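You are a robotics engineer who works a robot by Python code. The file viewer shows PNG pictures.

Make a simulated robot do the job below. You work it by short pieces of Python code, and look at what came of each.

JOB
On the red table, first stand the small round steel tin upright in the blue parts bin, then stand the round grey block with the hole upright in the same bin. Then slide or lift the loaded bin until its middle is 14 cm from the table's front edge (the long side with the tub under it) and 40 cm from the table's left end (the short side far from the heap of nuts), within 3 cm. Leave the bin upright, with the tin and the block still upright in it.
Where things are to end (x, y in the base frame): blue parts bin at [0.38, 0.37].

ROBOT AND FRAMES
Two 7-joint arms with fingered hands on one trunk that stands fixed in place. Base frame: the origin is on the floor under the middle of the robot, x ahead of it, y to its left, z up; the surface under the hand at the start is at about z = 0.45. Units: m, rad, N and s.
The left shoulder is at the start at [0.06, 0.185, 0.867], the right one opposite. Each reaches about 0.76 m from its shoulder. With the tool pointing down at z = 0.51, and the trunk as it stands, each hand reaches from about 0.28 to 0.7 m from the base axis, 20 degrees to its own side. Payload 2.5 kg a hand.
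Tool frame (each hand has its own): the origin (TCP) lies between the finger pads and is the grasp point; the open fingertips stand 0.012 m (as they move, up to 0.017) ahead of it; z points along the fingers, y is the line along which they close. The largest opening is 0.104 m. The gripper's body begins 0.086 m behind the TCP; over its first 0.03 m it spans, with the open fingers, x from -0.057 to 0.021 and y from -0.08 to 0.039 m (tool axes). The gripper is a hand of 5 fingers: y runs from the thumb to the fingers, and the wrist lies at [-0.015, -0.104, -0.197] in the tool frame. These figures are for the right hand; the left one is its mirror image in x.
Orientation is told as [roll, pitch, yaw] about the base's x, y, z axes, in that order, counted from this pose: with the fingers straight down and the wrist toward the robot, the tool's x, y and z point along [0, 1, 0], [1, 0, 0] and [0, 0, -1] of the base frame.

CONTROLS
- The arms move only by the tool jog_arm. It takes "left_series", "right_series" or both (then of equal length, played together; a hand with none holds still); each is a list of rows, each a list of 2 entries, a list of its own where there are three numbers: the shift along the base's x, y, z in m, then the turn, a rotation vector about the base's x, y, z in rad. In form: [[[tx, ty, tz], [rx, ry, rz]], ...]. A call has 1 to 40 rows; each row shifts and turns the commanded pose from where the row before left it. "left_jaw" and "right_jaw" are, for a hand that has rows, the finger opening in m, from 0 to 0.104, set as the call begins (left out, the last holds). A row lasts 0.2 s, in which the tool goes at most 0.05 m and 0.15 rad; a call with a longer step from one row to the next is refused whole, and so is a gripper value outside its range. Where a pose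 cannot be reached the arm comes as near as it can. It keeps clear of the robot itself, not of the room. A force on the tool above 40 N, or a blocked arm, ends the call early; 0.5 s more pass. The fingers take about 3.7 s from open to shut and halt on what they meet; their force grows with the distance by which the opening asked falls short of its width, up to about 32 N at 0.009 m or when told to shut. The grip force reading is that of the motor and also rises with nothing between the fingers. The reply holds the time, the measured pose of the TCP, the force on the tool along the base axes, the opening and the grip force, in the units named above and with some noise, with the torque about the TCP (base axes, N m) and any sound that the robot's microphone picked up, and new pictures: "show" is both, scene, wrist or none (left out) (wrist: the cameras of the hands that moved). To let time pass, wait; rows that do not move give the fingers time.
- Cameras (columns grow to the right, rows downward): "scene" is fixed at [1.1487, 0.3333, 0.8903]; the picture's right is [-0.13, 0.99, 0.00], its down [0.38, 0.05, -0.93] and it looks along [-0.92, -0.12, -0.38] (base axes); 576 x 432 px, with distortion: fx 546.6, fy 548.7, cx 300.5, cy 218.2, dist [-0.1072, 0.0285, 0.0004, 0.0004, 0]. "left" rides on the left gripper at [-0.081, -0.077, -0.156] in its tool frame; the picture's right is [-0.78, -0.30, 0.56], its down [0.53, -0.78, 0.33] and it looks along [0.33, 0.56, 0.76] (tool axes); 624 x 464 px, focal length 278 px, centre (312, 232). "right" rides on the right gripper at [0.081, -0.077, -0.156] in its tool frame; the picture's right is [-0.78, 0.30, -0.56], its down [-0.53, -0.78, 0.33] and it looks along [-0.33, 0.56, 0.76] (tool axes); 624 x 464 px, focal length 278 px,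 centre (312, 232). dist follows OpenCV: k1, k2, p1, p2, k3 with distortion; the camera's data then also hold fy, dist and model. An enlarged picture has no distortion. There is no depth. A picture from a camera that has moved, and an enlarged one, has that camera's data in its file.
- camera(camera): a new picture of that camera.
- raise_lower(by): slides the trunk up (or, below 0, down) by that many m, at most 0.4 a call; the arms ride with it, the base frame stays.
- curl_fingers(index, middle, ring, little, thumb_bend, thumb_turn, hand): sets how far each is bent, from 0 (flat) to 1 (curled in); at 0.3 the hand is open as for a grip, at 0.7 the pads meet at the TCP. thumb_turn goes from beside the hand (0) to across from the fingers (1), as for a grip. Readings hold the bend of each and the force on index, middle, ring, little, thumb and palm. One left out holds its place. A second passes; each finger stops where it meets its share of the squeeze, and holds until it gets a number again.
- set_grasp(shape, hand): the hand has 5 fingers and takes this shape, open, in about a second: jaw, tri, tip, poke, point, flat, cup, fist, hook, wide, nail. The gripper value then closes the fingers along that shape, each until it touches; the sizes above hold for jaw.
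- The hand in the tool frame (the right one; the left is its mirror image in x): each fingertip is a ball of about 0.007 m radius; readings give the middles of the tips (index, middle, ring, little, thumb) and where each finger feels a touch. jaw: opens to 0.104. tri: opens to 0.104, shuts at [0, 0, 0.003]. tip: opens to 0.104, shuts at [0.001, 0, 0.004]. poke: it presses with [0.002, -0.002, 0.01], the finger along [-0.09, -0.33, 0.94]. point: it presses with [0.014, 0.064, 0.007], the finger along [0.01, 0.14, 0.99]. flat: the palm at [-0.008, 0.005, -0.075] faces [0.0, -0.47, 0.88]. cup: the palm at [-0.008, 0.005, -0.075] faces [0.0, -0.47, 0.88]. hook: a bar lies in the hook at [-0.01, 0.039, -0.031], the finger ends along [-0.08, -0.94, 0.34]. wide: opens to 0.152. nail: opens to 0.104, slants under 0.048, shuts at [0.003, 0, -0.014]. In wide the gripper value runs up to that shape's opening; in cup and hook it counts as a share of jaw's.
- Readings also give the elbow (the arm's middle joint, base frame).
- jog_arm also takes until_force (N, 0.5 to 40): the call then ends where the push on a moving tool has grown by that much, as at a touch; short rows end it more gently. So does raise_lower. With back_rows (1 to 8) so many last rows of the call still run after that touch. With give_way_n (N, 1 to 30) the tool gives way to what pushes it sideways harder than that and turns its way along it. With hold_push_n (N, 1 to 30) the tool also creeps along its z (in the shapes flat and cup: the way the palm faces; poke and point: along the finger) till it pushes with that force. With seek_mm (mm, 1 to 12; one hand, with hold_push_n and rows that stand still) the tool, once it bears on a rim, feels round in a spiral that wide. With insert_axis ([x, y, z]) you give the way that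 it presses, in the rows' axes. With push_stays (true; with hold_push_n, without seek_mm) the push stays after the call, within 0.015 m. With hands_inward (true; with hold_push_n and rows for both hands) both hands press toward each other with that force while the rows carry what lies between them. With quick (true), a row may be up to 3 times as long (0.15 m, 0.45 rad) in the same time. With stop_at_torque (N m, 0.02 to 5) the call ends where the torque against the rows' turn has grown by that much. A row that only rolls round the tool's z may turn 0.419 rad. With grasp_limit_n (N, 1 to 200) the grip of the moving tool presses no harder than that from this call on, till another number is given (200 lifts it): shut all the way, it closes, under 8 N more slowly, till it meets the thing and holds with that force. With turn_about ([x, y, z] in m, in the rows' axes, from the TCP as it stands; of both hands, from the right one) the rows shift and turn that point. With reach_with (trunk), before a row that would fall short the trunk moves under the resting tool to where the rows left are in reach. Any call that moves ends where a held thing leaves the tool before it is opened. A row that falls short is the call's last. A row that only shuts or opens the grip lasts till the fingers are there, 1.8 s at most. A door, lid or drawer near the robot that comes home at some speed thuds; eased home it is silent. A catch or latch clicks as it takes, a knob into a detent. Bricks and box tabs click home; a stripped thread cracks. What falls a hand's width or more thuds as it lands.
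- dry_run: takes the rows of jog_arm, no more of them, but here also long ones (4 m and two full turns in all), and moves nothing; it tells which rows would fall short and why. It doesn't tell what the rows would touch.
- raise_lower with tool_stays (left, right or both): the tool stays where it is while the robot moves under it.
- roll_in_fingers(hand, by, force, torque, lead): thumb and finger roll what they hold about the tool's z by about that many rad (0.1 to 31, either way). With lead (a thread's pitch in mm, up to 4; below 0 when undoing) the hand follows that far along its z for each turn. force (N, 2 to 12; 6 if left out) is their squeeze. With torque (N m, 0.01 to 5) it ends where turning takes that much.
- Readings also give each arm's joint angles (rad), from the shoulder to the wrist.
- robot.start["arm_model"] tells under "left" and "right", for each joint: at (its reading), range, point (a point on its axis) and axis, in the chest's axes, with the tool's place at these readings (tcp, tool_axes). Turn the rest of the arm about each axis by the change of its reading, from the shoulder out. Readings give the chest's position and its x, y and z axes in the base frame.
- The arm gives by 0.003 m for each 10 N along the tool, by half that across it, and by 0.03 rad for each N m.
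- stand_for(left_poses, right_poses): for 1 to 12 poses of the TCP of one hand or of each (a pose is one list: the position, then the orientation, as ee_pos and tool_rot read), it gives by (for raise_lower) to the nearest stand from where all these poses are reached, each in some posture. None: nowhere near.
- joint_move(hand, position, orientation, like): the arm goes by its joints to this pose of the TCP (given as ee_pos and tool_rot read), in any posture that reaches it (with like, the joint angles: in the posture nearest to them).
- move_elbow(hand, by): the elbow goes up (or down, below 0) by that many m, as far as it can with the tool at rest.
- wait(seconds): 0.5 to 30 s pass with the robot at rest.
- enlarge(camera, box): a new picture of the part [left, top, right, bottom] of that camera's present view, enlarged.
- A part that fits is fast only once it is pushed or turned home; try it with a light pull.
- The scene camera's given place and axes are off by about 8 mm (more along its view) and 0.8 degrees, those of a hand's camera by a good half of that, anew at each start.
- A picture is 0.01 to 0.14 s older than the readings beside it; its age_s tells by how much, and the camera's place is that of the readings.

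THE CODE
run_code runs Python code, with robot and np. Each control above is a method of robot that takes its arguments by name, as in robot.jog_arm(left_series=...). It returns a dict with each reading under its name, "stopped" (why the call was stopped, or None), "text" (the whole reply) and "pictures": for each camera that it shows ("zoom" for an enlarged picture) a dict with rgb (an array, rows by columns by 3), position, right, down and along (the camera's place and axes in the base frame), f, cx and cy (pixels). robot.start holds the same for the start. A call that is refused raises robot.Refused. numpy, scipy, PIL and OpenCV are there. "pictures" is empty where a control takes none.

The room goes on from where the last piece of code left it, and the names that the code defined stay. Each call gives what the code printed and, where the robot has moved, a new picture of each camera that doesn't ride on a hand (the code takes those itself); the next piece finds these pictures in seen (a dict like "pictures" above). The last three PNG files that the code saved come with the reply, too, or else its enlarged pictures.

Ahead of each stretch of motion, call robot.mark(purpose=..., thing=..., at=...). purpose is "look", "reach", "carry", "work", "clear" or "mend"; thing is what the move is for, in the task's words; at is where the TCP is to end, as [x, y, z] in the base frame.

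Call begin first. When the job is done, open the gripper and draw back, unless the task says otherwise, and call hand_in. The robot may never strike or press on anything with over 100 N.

Request:
begin()

```text
The code runs in /workdir/runs/start0.
time_s: 0.0
left_ee_pos: [0.3259, 0.36, 0.688]
left_tool_rot: [0.002, 0.0, -0.002]
left_wrist_force: [0.2, 0.6, -0.3]
left_moment: [-0.01, 0.01, -0.01]
left_grip_width: 0.1035
left_gripper_force: 0.0
left_shape: jaw
left_bend: [0.3, 0.3, 0.3, 0.3, 0.3, 0.97]
left_finger forces: [0.1, 0.0, 0.0, 0.0, 0.1, 0.1]
left_fingertips: [[-0.0067, 0.0573, 0.0029], [0.0116, 0.0588, 0.0044], [0.0281, 0.0606, -0.0003], [0.0431, 0.0564, -0.0186], [0.0002, -0.0584, 0.0019]]
left_joint angles: [-0.475, 0.986, 0.925, 2.314, 1.216, -1.548, 0.241]
left_elbow: [0.0092, 0.4191, 0.7408]
right_ee_pos: [0.4397, 0.0522, 0.7044]
right_tool_rot: [-0.002, 0.0, -0.002]
right_wrist_force: [0.9, -0.6, 0.2]
right_moment: [0.02, 0.03, -0.01]
right_grip_width: 0.1039
right_gripper_force: 0.0
right_shape: jaw
right_bend: [0.3, 0.3, 0.3, 0.3, 0.3, 0.97]
right_finger forces: [0.0, 0.0, 0.1, 0.1, 0.0, 0.1]
right_fingertips: [[0.0056, 0.0585, 0.0028], [-0.0101, 0.0589, 0.0044], [-0.0286, 0.0589, 0.0001], [-0.0426, 0.0574, -0.0187], [-0.0003, -0.0585, 0.0022]]
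right_joint angles: [1.744, 0.216, -1.625, 1.829, -2.058, 1.545, -1.508]
right_elbow: [0.3268, -0.2247, 0.9119]
trunk travel left (down, up): [-0.262, 0.678]
chest position: [0.0005, 0.001, 0.8671]
chest axes: [[1.0, -0.0002, 0.0], [0.0002, 1.0, 0.0], [0.0, 0.0, 1.0]]
at 0 s; pictures: scene
```

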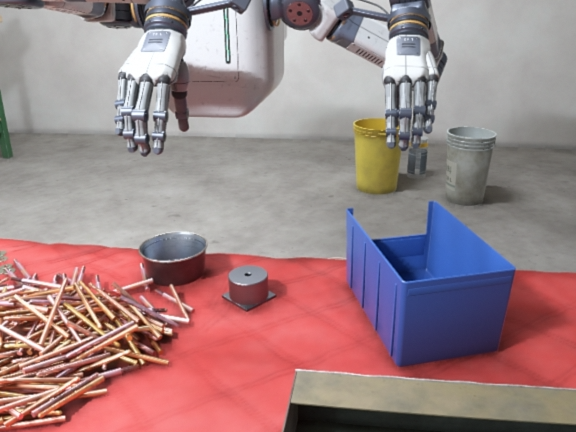

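```python
import numpy as np, cv2
from PIL import Image
print({k:(v if k not in('pictures',) else None) for k,v in robot.start.items() if k!='text'})
P={}
for c in ['scene','left','right']:
    r=robot.camera(camera=c)
    p=r['pictures'][c]; P[c]=p
    print(c,{k:v for k,v in p.items() if k!='rgb'})
    im=Image.fromarray(p['rgb']); im=im.resize((im.width*2,im.height*2),Image.LANCZOS); im.save(f'{c}0.png')
```

```text
{'stopped': None, 'time_s': 0.0, 'left_ee_pos': [0.3259, 0.36, 0.688], 'left_tool_rot': [0.002, 0.0, -0.002], 'left_wrist_force': [0.2, 0.6, -0.3], 'left_moment': [-0.01, 0.01, -0.01], 'left_grip_width': 0.1035, 'left_gripper_force': 0.0, 'left_shape': 'jaw', 'left_bend': [0.3, 0.3, 0.3, 0.3, 0.3, 0.97], 'left_finger forces': [0.1, 0.0, 0.0, 0.0, 0.1, 0.1], 'left_fingertips': [[-0.0067, 0.0573, 0.0029], [0.0116, 0.0588, 0.0044], [0.0281, 0.0606, -0.0003], [0.0431, 0.0564, -0.0186], [0.0002, -0.0584, 0.0019]], 'left_joint angles': [-0.475, 0.986, 0.925, 2.314, 1.216, -1.548, 0.241], 'left_elbow': [0.0092, 0.4191, 0.7408], 'right_ee_pos': [0.4397, 0.0522, 0.7044], 'right_tool_rot': [-0.002, 0.0, -0.002], 'right_wrist_force': [0.9, -0.6, 0.2], 'right_moment': [0.02, 0.03, -0.01], 'right_grip_width': 0.1039, 'right_gripper_force': 0.0, 'right_shape': 'jaw', 'right_bend': [0.3, 0.3, 0.3, 0.3, 0.3, 0.97], 'right_finger forces': [0.0, 0.0, 0.1, 0.1, 0.0, 0.1], 'right_fingertips': [[0.0056, 0.0585, 0.0028], [-0.0101, 0.0589, 0.0044], [-0.0286, 0.0589, 0.0001], [-0.0426, 0.0574, -0.0187], [-0.0003, -0.0585, 0.0022]], 'right_joint angles': [1.744, 0.216, -1.625, 1.829, -2.058, 1.545, -1.508], 'right_elbow': [0.3268, -0.2247, 0.9119], 'trunk travel left (down, up)': [-0.262, 0.678], 'chest position': [0.0005, 0.001, 0.8671], 'chest axes': [[1.0, -0.0002, 0.0], [0.0002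, 1.0, 0.0], [0.0, 0.0, 1.0]], 'pictures': None, 'arm_model': {'left': {'at': [-0.47386, 0.98594, 0.9252, 2.31396, 1.21684, -1.54863, 0.24086], 'range': [[-1.15192, 2.96706], [-0.40143, 2.56563], [-2.56563, 2.56563], [0.03491, 2.51327], [-2.86234, 2.86234], [-2.00713, 2.00713], [-3.00197, 3.00197]], 'point': [[0.06, 0.1262, 0.0], [0.06, 0.185, 0.0], [0.0396, 0.2525, -0.0398], [0.0088, 0.4189, -0.1263], [0.082, 0.4173, -0.0821], [0.2214, 0.3749, 0.0181], [0.2545, 0.3749, -0.0258]], 'axis': [[0.0, -1.0, 0.0], [0.8898, 0.0, -0.4563], [0.252, -0.8338, 0.4913], [0.4818, -0.3322, -0.8109], [-0.7884, 0.2394, -0.5666], [-0.1916, -0.9709, -0.1435], [-0.6018, 0.0007, 0.7986]], 'slides': [False, False, False, False, False, False, False], 'tcp': [0.3258, 0.3598, -0.1791], 'tool_axes': [[0.0011, 1.0, 0.0], [1.0, -0.0011, 0.0], [0.0, 0.0, -1.0]]}, 'right': {'at': [1.74306, 0.21694, -1.62525, 1.82928, -2.05722, 1.54374, -1.50779], 'range': [[-1.15192, 2.96706], [-0.40143, 2.56563], [-2.56563, 2.56563], [0.03491, 2.51327], [-2.86234, 2.86234], [-2.00713, 2.00713], [-3.00197, 3.00197]], 'point': [[0.06, -0.1262, 0.0], [0.06, -0.185, 0.0], [0.1379, -0.2024, 0.0136], [0.3242, -0.2236, 0.0449], [0.3412, -0.1398, 0.0431], [0.3355, 0.0366, 0.0327], [0.3686, 0.0366, -0.0113]], 'axis': [[0.0, -1.0, 0.0], [0.1715, 0.0, -0.9852], [0.9621, -0.2152, 0.1675], [-0.1597, 0.0532, 0.9857], [-0.0323, 0.9977, -0.0591], [-0.7975, -0.0614, -0.6002], [0.6013, -0.0007, -0.799]], 'slides': [False, False, False, False, False, False, False], 'tcp': [0.4399, 0.0515, -0.1646], 'tool_axes': [[0.0018, 1.0, 0.0004], [1.0, -0.0018, -0.0006], [-0.0006, 0.0004, -1.0]]}}}
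scene {'position': array([1.1487, 0.3333, 0.8903]), 'right': array([-0.1286,  0.9917,  0.    ]), 'down': array([ 0.3764,  0.0488, -0.9252]), 'along': array([-0.9175, -0.1189, -0.3796]), 'f': 546.6, 'cx': 300.5, 'cy': 218.2, 'fy': 548.7, 'dist': array([-0.1072,  0.0285,  0.0004,  0.0004,  0.    ]), 'model': 'radial', 'age_s': 0.092}
left {'position': array([0.2481, 0.2784, 0.8442]), 'right': array([-0.2982, -0.7751, -0.557 ]), 'down': array([-0.7754,  0.537 , -0.3323]), 'along': array([ 0.5567,  0.3328, -0.7611]), 'f': 277.5, 'cx': 312.0, 'cy': 232.0, 'age_s': 0.081}
right {'position': array([0.3625, 0.1325, 0.8574]), 'right': array([ 0.2953, -0.7767,  0.5563]), 'down': array([-0.7787, -0.533 , -0.3309]), 'along': array([ 0.5536, -0.3354, -0.7623]), 'f': 277.5, 'cx': 312.0, 'cy': 232.0, 'age_s': 0.087}
at 0 s; pictures: scene0.png, left0.png, right0.png
```

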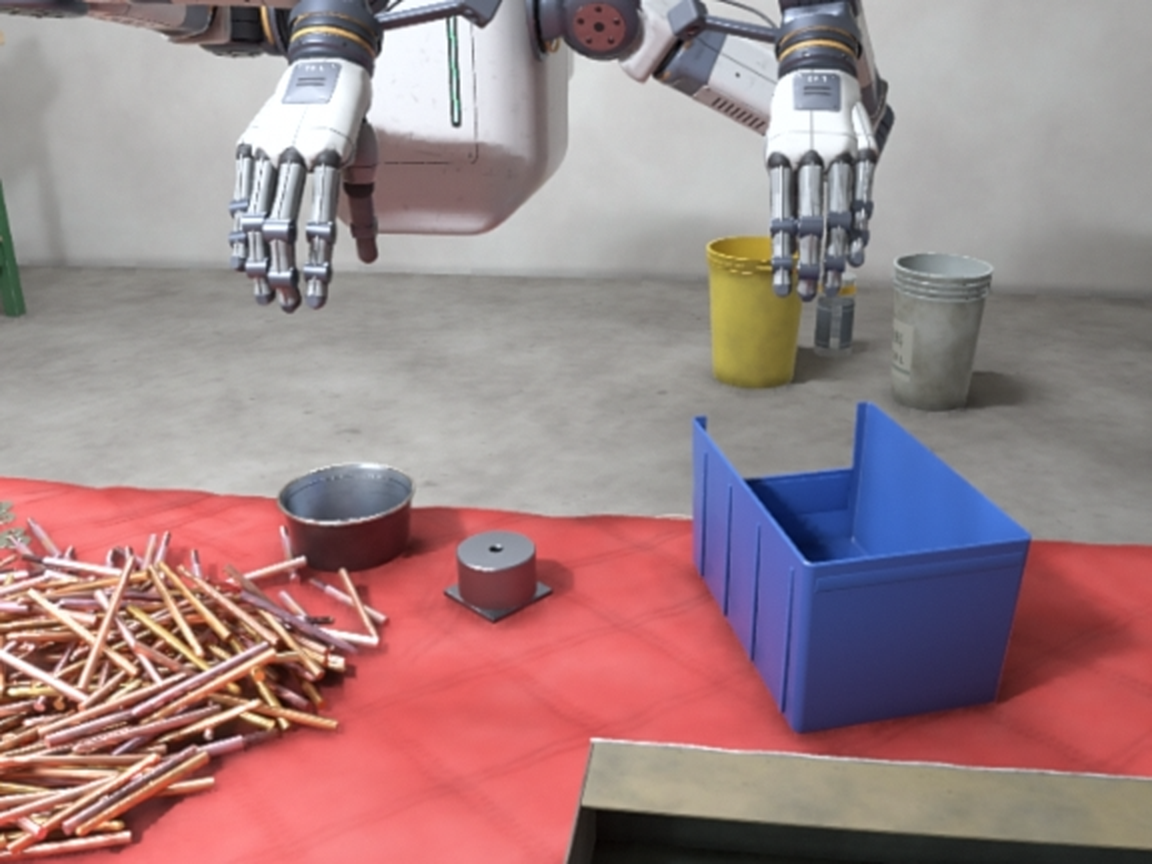

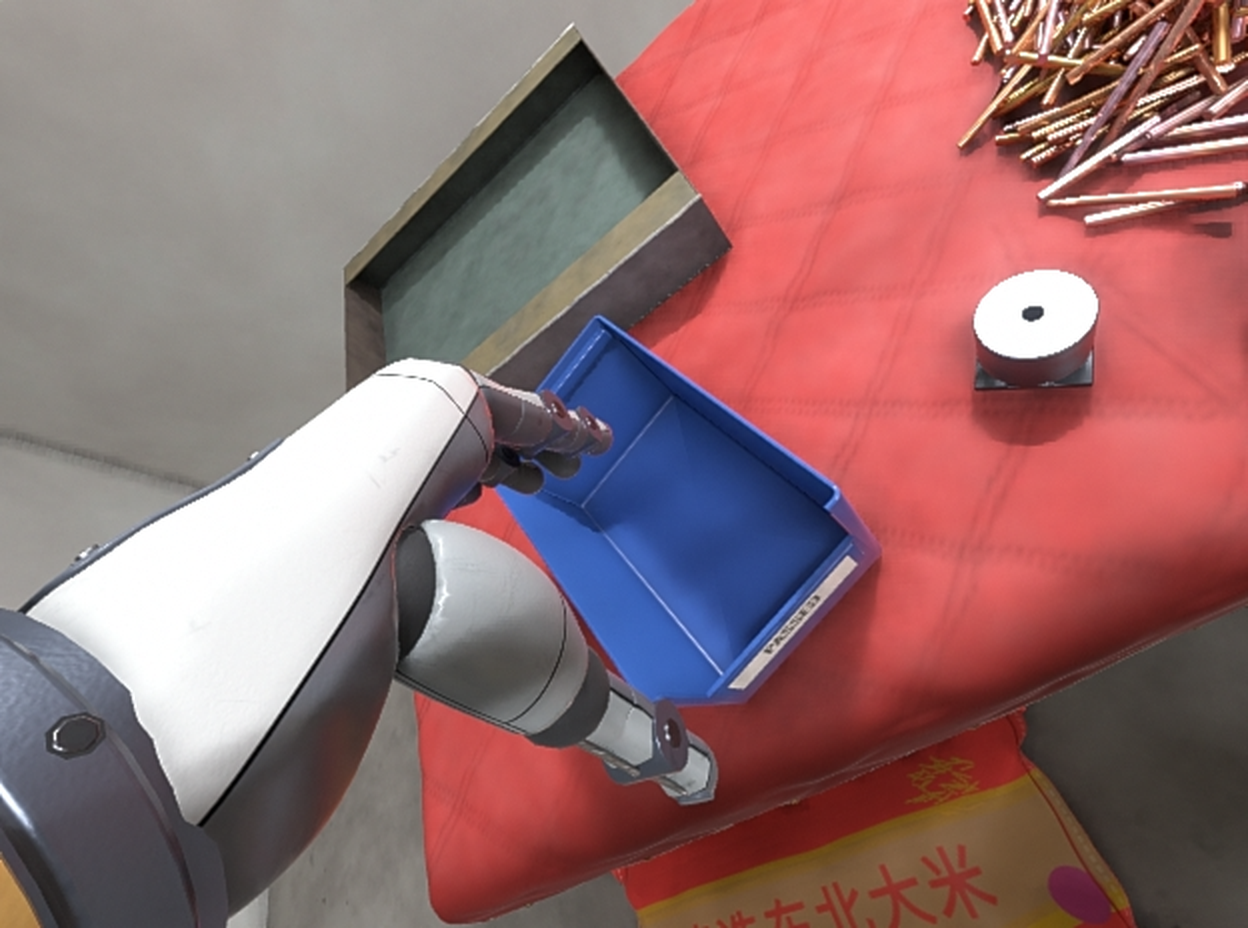

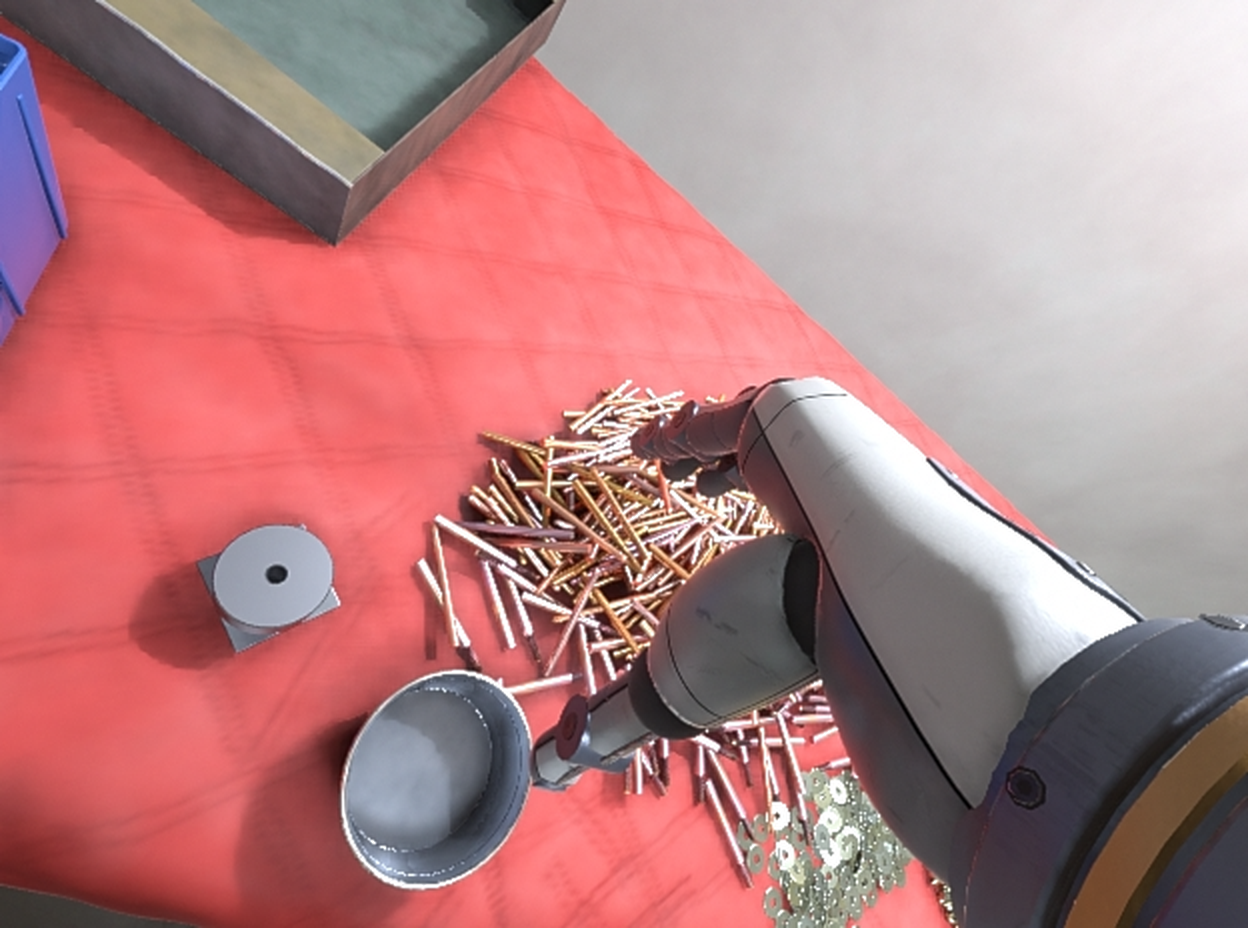

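```python
def ray(p,u,v):
    if 'dist' in p and p.get('dist') is not None and np.any(np.array(p['dist'])!=0):
        K=np.array([[p['f'],0,p['cx']],[0,p.get('fy',p['f']),p['cy']],[0,0,1]])
        x,y=cv2.undistortPoints(np.array([[[u,v]]],float),K,np.array(p['dist'],float))[0,0]
    else:
        x=(u-p['cx'])/p['f']; y=(v-p['cy'])/p.get('fy',p['f'])
    d=np.array(p['along'])+x*np.array(p['right'])+y*np.array(p['down'])
    return np.array(p['position']),d/np.linalg.norm(d)
def onz(p,u,v,z):
    o,d=ray(p,u,v); return o+d*(z-o[2])/d[2]
def proj(p,X):
    X=np.atleast_2d(X)-p['position']
    x=X@p['right']/(X@p['along']); y=X@p['down']/(X@p['along'])
    if 'dist' in p and p.get('dist') is not None:
        k1,k2,p1,p2,k3=p['dist']; r2=x*x+y*y; s=1+k1*r2+k2*r2*r2+k3*r2**3
        x,y=x*s+2*p1*x*y+p2*(r2+2*x*x), y*s+p1*(r2+2*y*y)+2*p2*x*y
    return np.c_[p['cx']+p['f']*x,p['cy']+p.get('fy',p['f'])*y]
def tri(obs):
    A=np.zeros((3,3));b=np.zeros(3);R=[]
    for p,u,v in obs:
        o,d=ray(p,u,v);M=np.eye(3)-np.outer(d,d);A+=M;b+=M@o;R.append((M,o))
    X=np.linalg.solve(A,b)
    return X,[round(float(np.linalg.norm(M@(X-o))),4) for M,o in R]
Z={}
def zoom(name,cam,box):
    r=robot.enlarge(camera=cam,box=box); p=r['pictures']['zoom']; Z[name]=p
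    Image.fromarray(p['rgb']).save(name+'.png'); print(name,p['rgb'].shape,{k:v for k,v in p.items() if k in('f','cx','cy','dist','fy')})
    return p
zoom('s_tb','scene',[125,215,285,335]);zoom('s_bin','scene',[320,190,560,370]);zoom('r_tb','right',[70,245,340,455]);
```

```text
s_tb (435, 576, 3) {'f': 1933.4, 'cx': 630.7, 'cy': 14.3}
s_bin (435, 576, 3) {'f': 1268.2, 'cx': -45.3, 'cy': 70.1}
r_tb (464, 624, 3) {'f': 613.0, 'cx': 548.4, 'cy': -28.7}
at 0 s; pictures: s_tb.png, s_bin.png, r_tb.png
```

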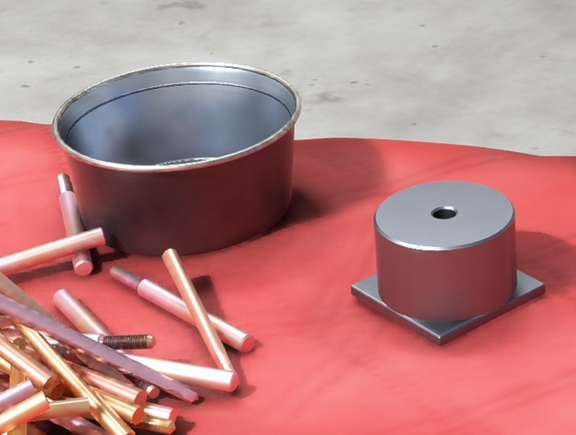

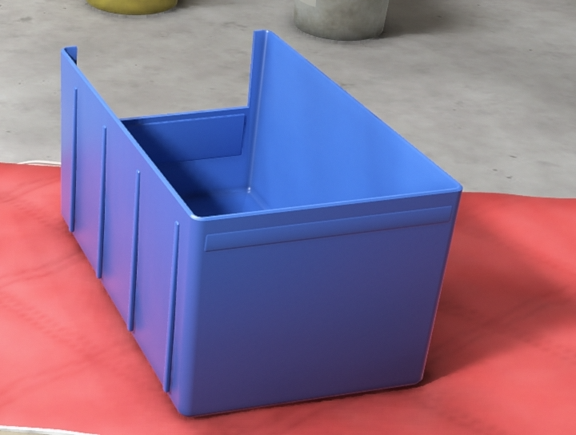

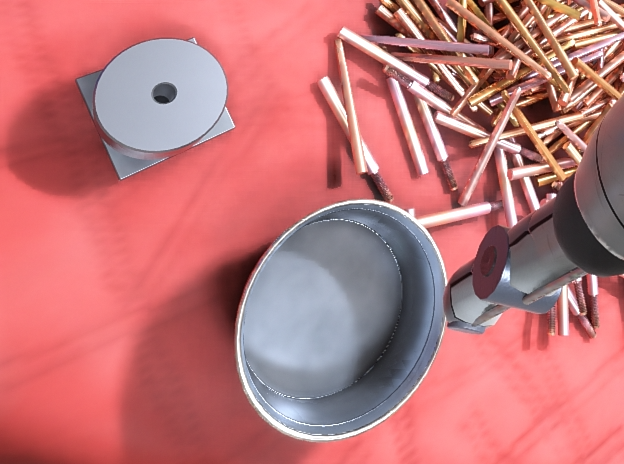

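```python
zoom('l_bin','left',[230,145,470,365]);zoom('l_blk','left',[470,120,570,210]);zoom('r_tin','right',[155,325,285,455]);
for n in ['l_bin','l_blk','r_tin']:
    im=Image.fromarray(Z[n]['rgb']); im.resize((im.width*2,im.height*2),Image.LANCZOS).save(n+'.png')
```

```text
l_bin (464, 624, 3) {'f': 585.2, 'cx': 231.9, 'cy': 183.5}
l_blk (464, 624, 3) {'f': 1430.4, 'cx': -760.4, 'cy': 577.4}
r_tin (464, 624, 3) {'f': 990.3, 'cx': 640.4, 'cy': -331.9}
at 0 s; pictures: l_bin.png, l_blk.png, r_tin.png
```

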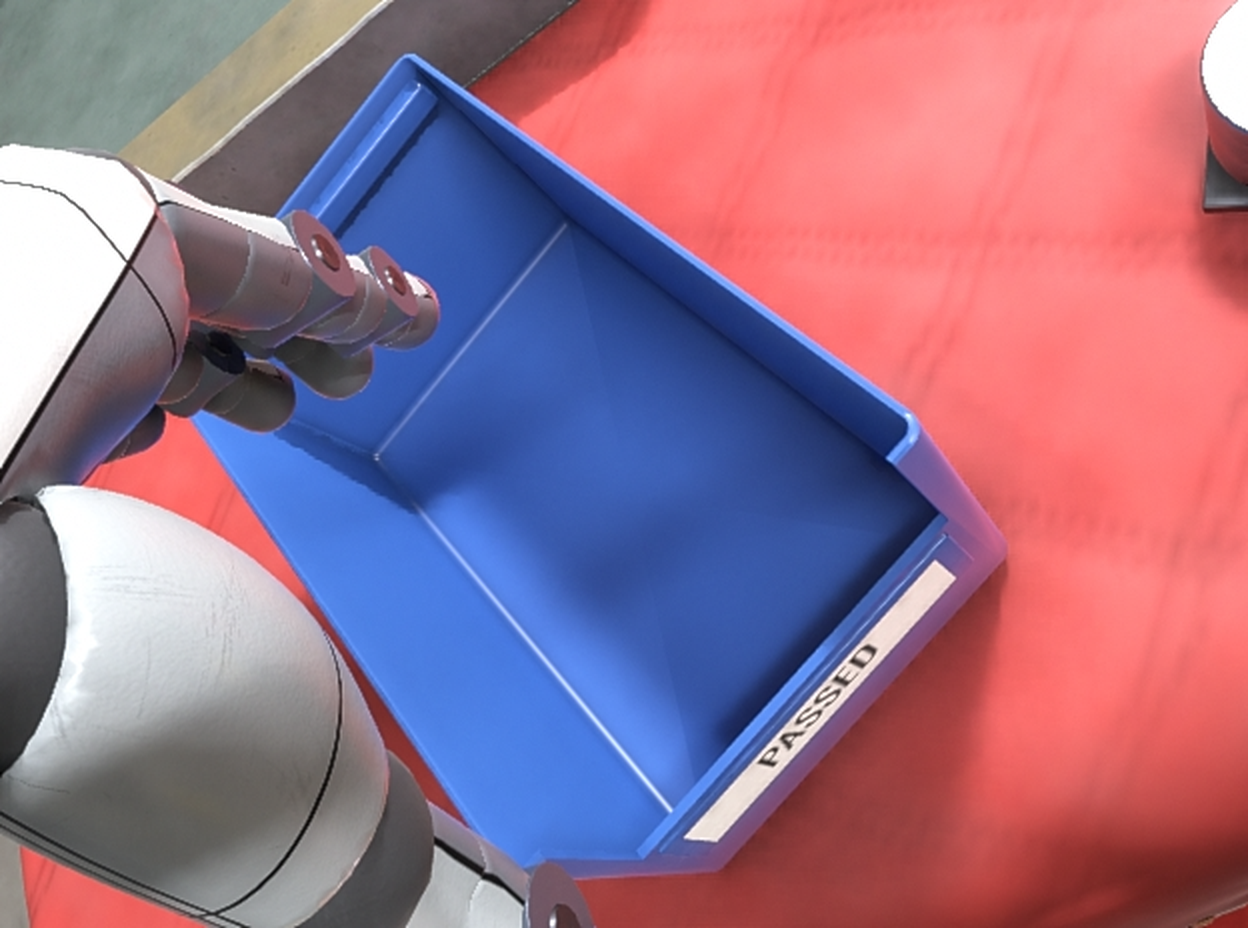

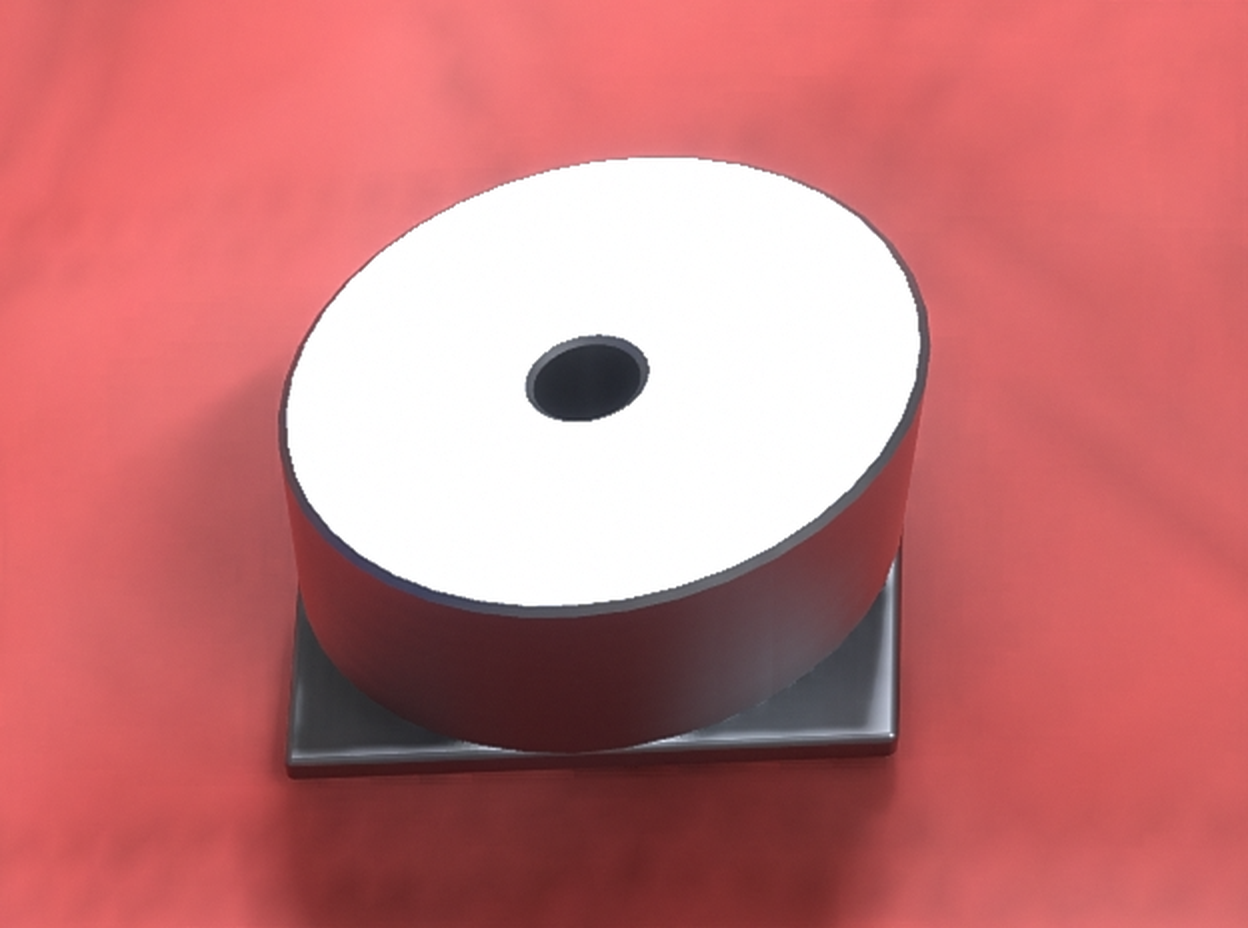

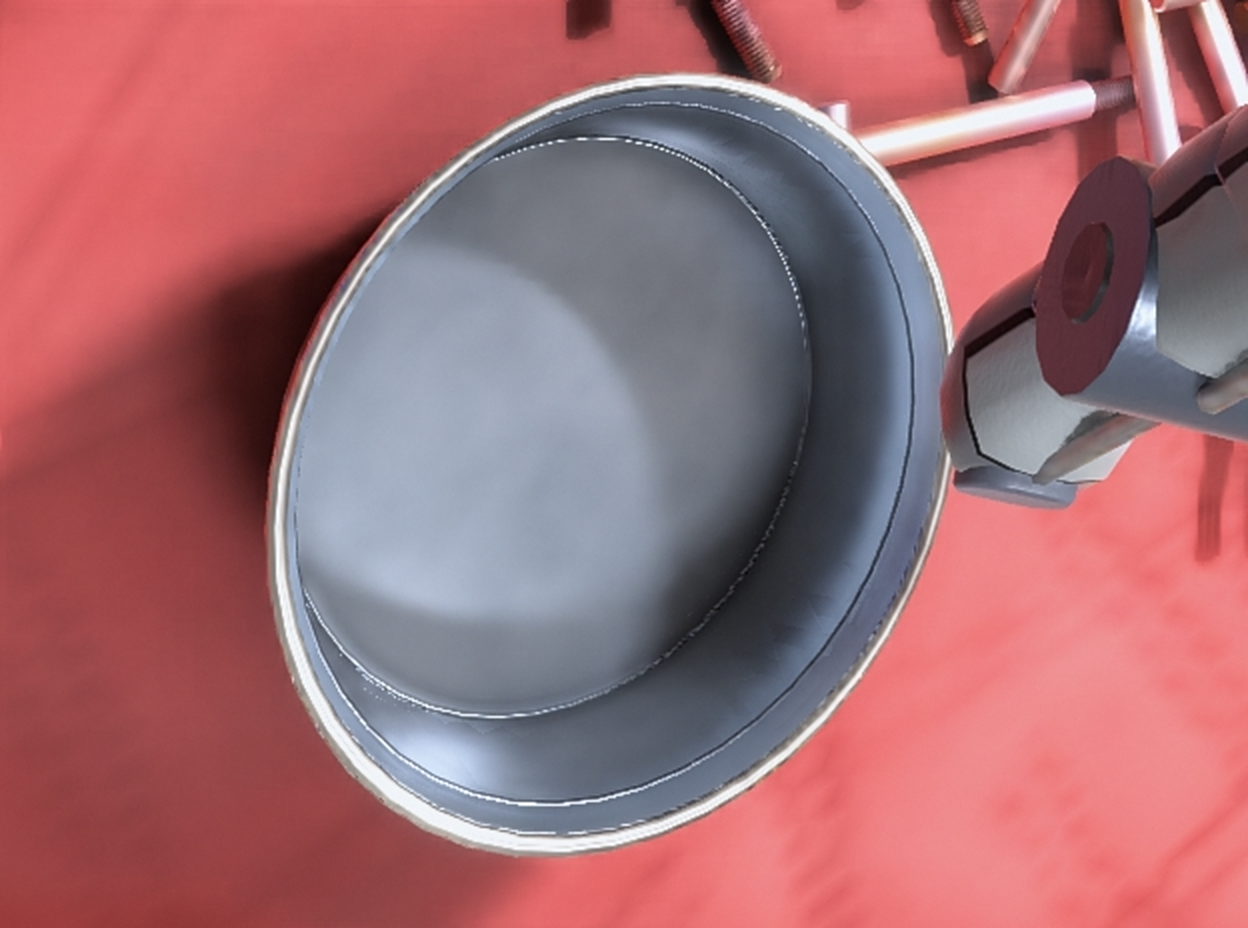

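```python
np.set_printoptions(precision=4,suppress=True)
h=lambda u,v:((u+.5)/2-.5,(v+.5)/2-.5)
F={
'hole':[(Z['s_tb'],444.5,212.5),(Z['r_tb'],164,93),(Z['l_blk'],*h(588,378))],
'tray':[(P['scene'],*h(592,739)),(P['left'],*h(700,195)),(P['right'],*h(351,186))],
'traybot':[(P['left'],*h(732,246)),(P['right'],*h(336,245))],
'binFRtop':[(Z['s_bin'],193,218),(Z['l_bin'],*h(410,57)),(P['right'],*h(22,45))],
'binNRtop':[(Z['s_bin'],64,49),(Z['l_bin'],*h(913,415))],
'binNRtab':[(Z['s_bin'],76,47),(Z['l_bin'],*h(893,460))],
'binNLtab':[(Z['s_bin'],254,31),(Z['l_bin'],*h(540,853))],
}
for k,o in F.items(): print(k,*tri(o))
for n,pts in [('s_tb',[(351,286),(440,337),(545,285)]),('r_tb',[(77,79),(120,179),(234,126),(195,38)]),('l_blk',[h(288,765),h(895,740)])]:
    for q in pts: print(n,q,onz(Z[n],*q,0.455))
```

```text
hole [0.4265 0.1529 0.4936] [0.0057, 0.0066, 0.0011]
tray [0.6757 0.2617 0.5182] [0.0052, 0.002, 0.0061]
traybot [0.6874 0.2613 0.4382] [0.0024, 0.0024]
binFRtop [0.5732 0.3737 0.5731] [0.0078, 0.0005, 0.0073]
binNRtop [0.3571 0.299  0.5816] [0.0053, 0.0053]
binNRtab [0.3506 0.3074 0.5808] [0.0047, 0.0047]
binNLtab [0.3092 0.4276 0.5803] [0.0058, 0.0058]
s_tb (351, 286) [0.4261 0.1151 0.455 ]
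s_tb (440, 337) [0.4624 0.1633 0.455 ]
s_tb (545, 285) [0.4142 0.1999 0.455 ]
r_tb (77, 79) [0.4237 0.1867 0.455 ]
r_tb (120, 179) [0.3891 0.141  0.455 ]
r_tb (234, 126) [0.4357 0.107  0.455 ]
r_tb (195, 38) [0.4699 0.1521 0.455 ]
l_blk (143.75, 382.25) [0.4209 0.1944 0.455 ]
l_blk (447.25, 369.75) [0.3854 0.147  0.455 ]
at 0 s; pictures: none, as the robot has not moved
```

```python
r=robot.camera(camera='scene'); S0=r
from scipy.spatial.transform import Rotation as Rot
R0=np.array([[0,1,0],[1,0,0],[0,0,-1]],float).T
def Rtool(rpy): return Rot.from_euler('xyz',rpy).as_matrix()@R0
def tips(r,hand): return np.array(r[hand+'_ee_pos'])+np.array(r[hand+'_fingertips'])@Rtool(r[hand+'_tool_rot']).T
def show(p,name,pts=None,lines=None,s=2):
    im=cv2.resize(np.ascontiguousarray(p['rgb']),None,fx=s,fy=s,interpolation=cv2.INTER_CUBIC)
    if pts is not None:
        for q in proj(p,np.array(pts)): cv2.drawMarker(im,(int(round((q[0]+.5)*s-.5)),int(round((q[1]+.5)*s-.5))),(0,255,0),cv2.MARKER_CROSS,12,1)
    for L in (lines or []):
        q=(proj(p,np.array(L))+.5)*s-.5
        cv2.polylines(im,[np.round(q).astype(np.int32)],False,(0,255,0),1,cv2.LINE_AA)
    Image.fromarray(im).save(name+'.png')
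zoom('s_rh','scene',[100,80,210,165]);zoom('s_lh','scene',[355,80,465,165]);
show(Z['s_rh'],'s_rh',tips(robot.start,'right'));show(Z['s_lh'],'s_lh',tips(robot.start,'left'))
show(P['left'],'left0',tips(robot.start,'left'))
print({k:v for k,v in Z['s_rh'].items() if k!='rgb'})
```

```text
s_rh (435, 576, 3) {'f': 2717.8, 'cx': 1023.4, 'cy': 699.6}
s_lh (435, 576, 3) {'f': 2737.1, 'cx': -267.4, 'cy': 701.0}
{'position': array([1.1487, 0.3333, 0.8903]), 'right': array([-0.1286,  0.9917,  0.    ]), 'down': array([ 0.3764,  0.0488, -0.9252]), 'along': array([-0.9175, -0.1189, -0.3796]), 'f': 2717.8, 'cx': 1023.4, 'cy': 699.6, 'age_s': 0.092}
at 0 s; pictures: s_rh.png, s_lh.png, left0.png
```

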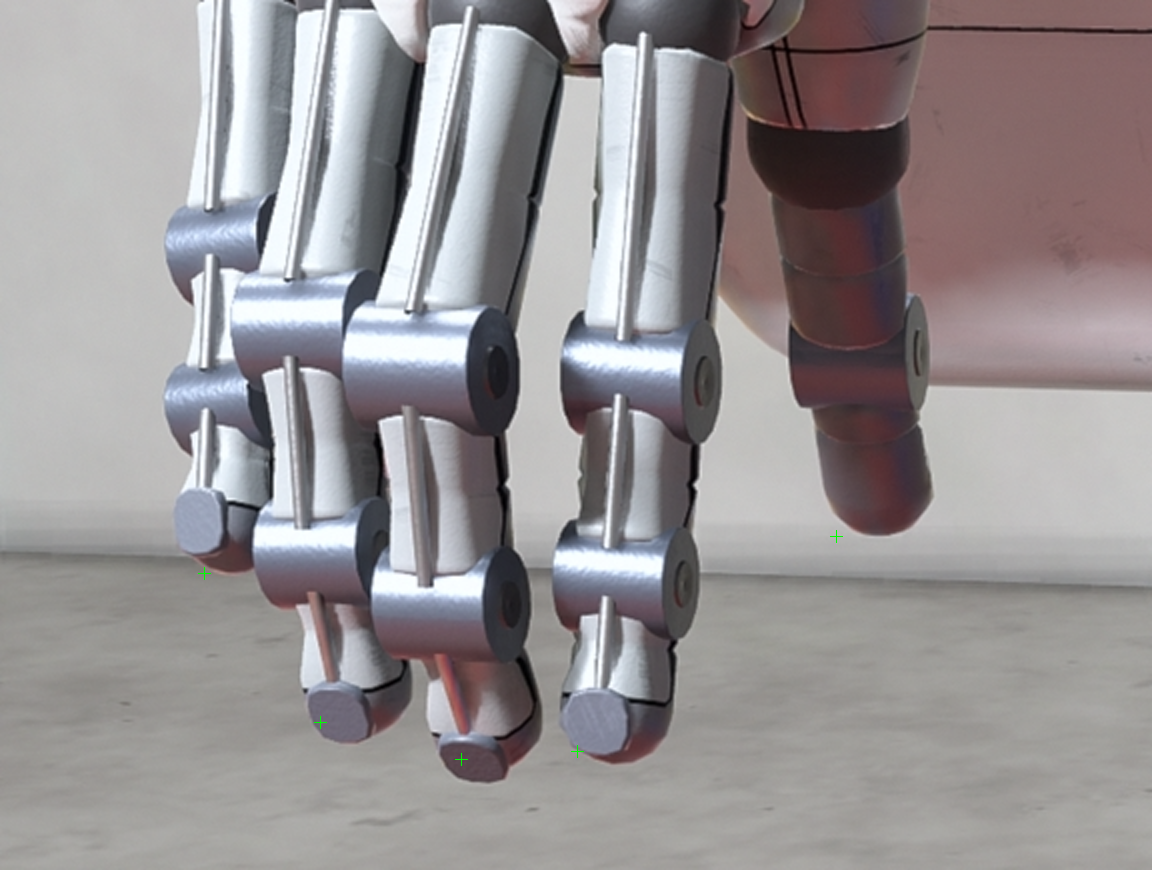

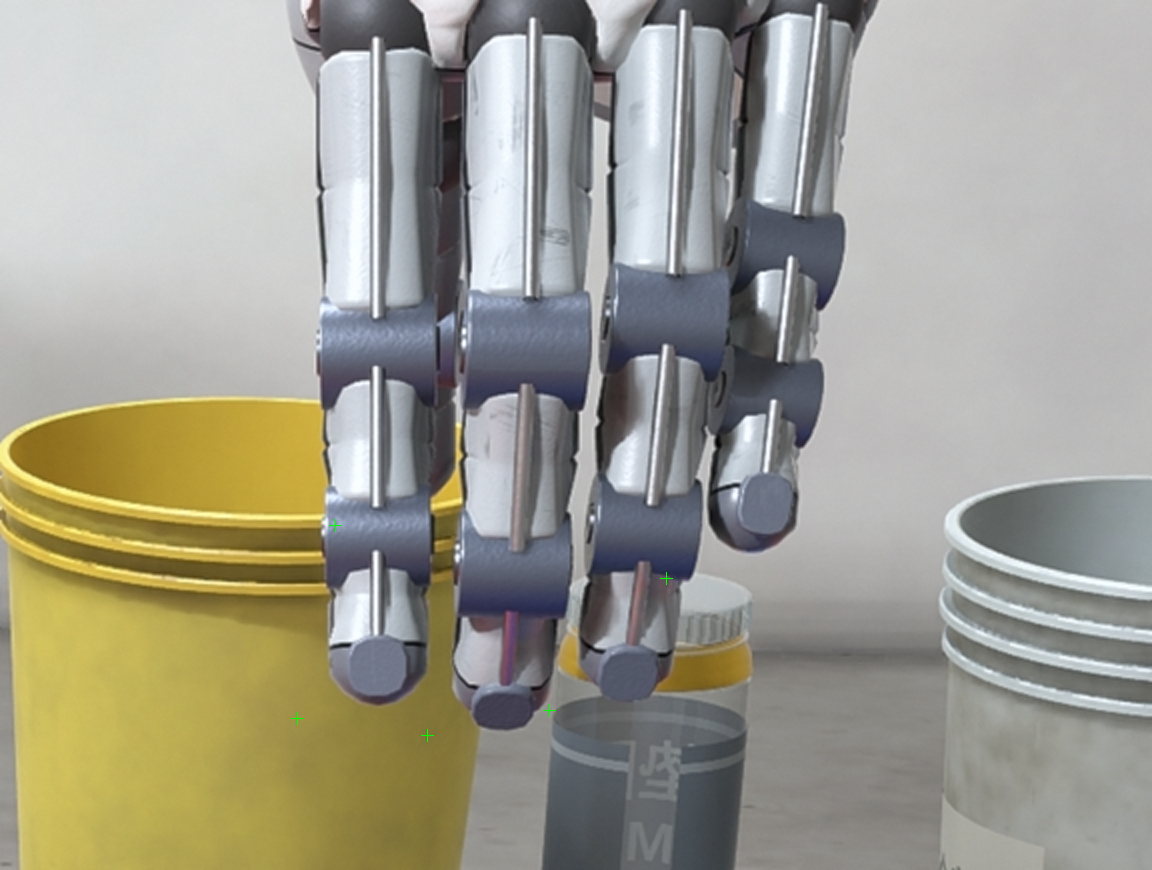

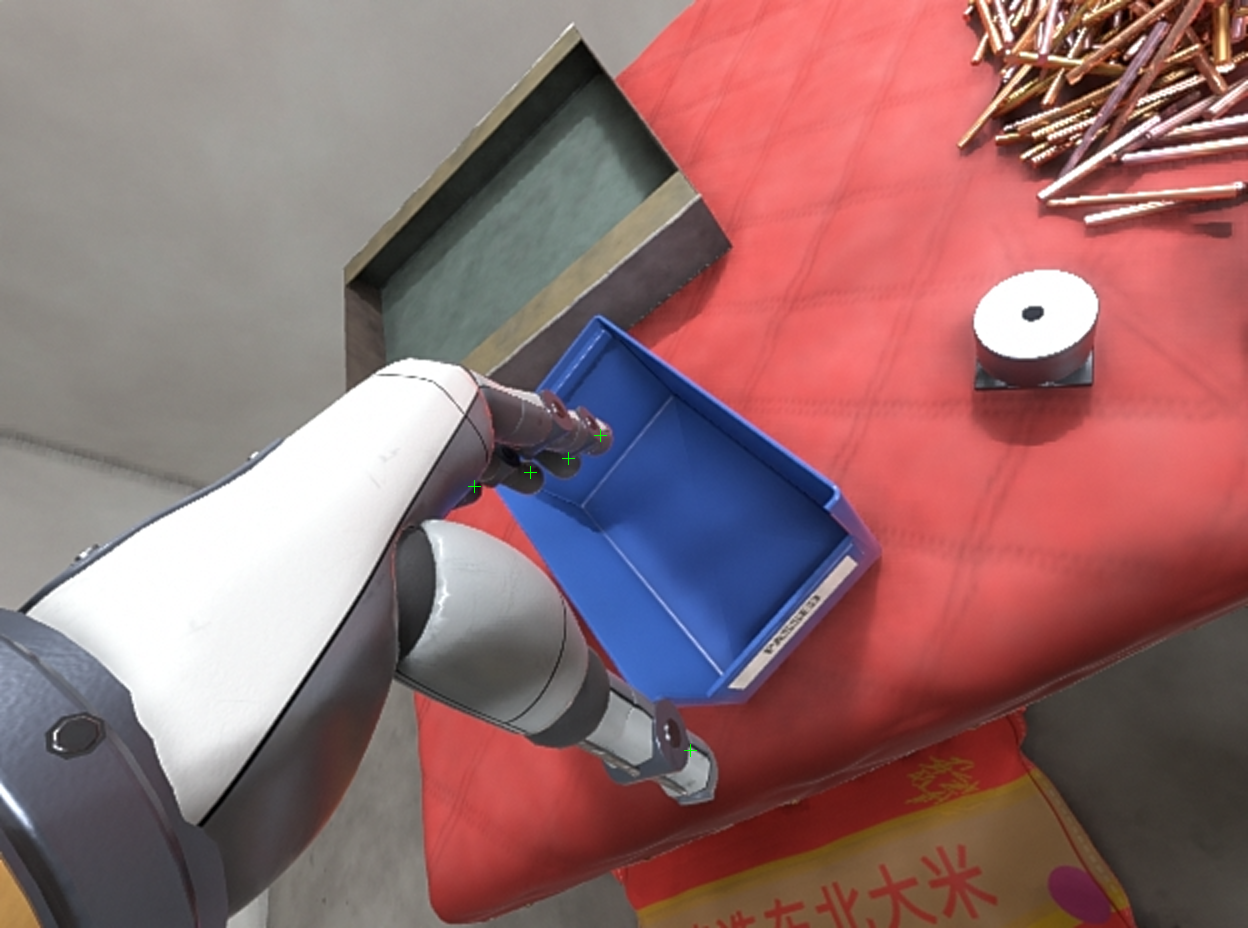

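```python
zoom('l_f','left',[210,180,410,410]);zoom('r_f','right',[220,180,420,410]);zoom('l_rods','left',[470,20,624,130])
show(Z['l_f'],'l_f',tips(robot.start,'left'));show(Z['r_f'],'r_f',tips(robot.start,'right'));show(Z['l_rods'],'l_rods')
```

```text
l_f (464, 624, 3) {'f': 559.7, 'cx': 316.0, 'cy': 104.9}
r_f (464, 624, 3) {'f': 559.7, 'cx': 295.9, 'cy': 104.9}
l_rods (464, 624, 3) {'f': 1124.2, 'cx': -640.2, 'cy': 868.2}
at 0 s; pictures: l_f.png, r_f.png, l_rods.png
```

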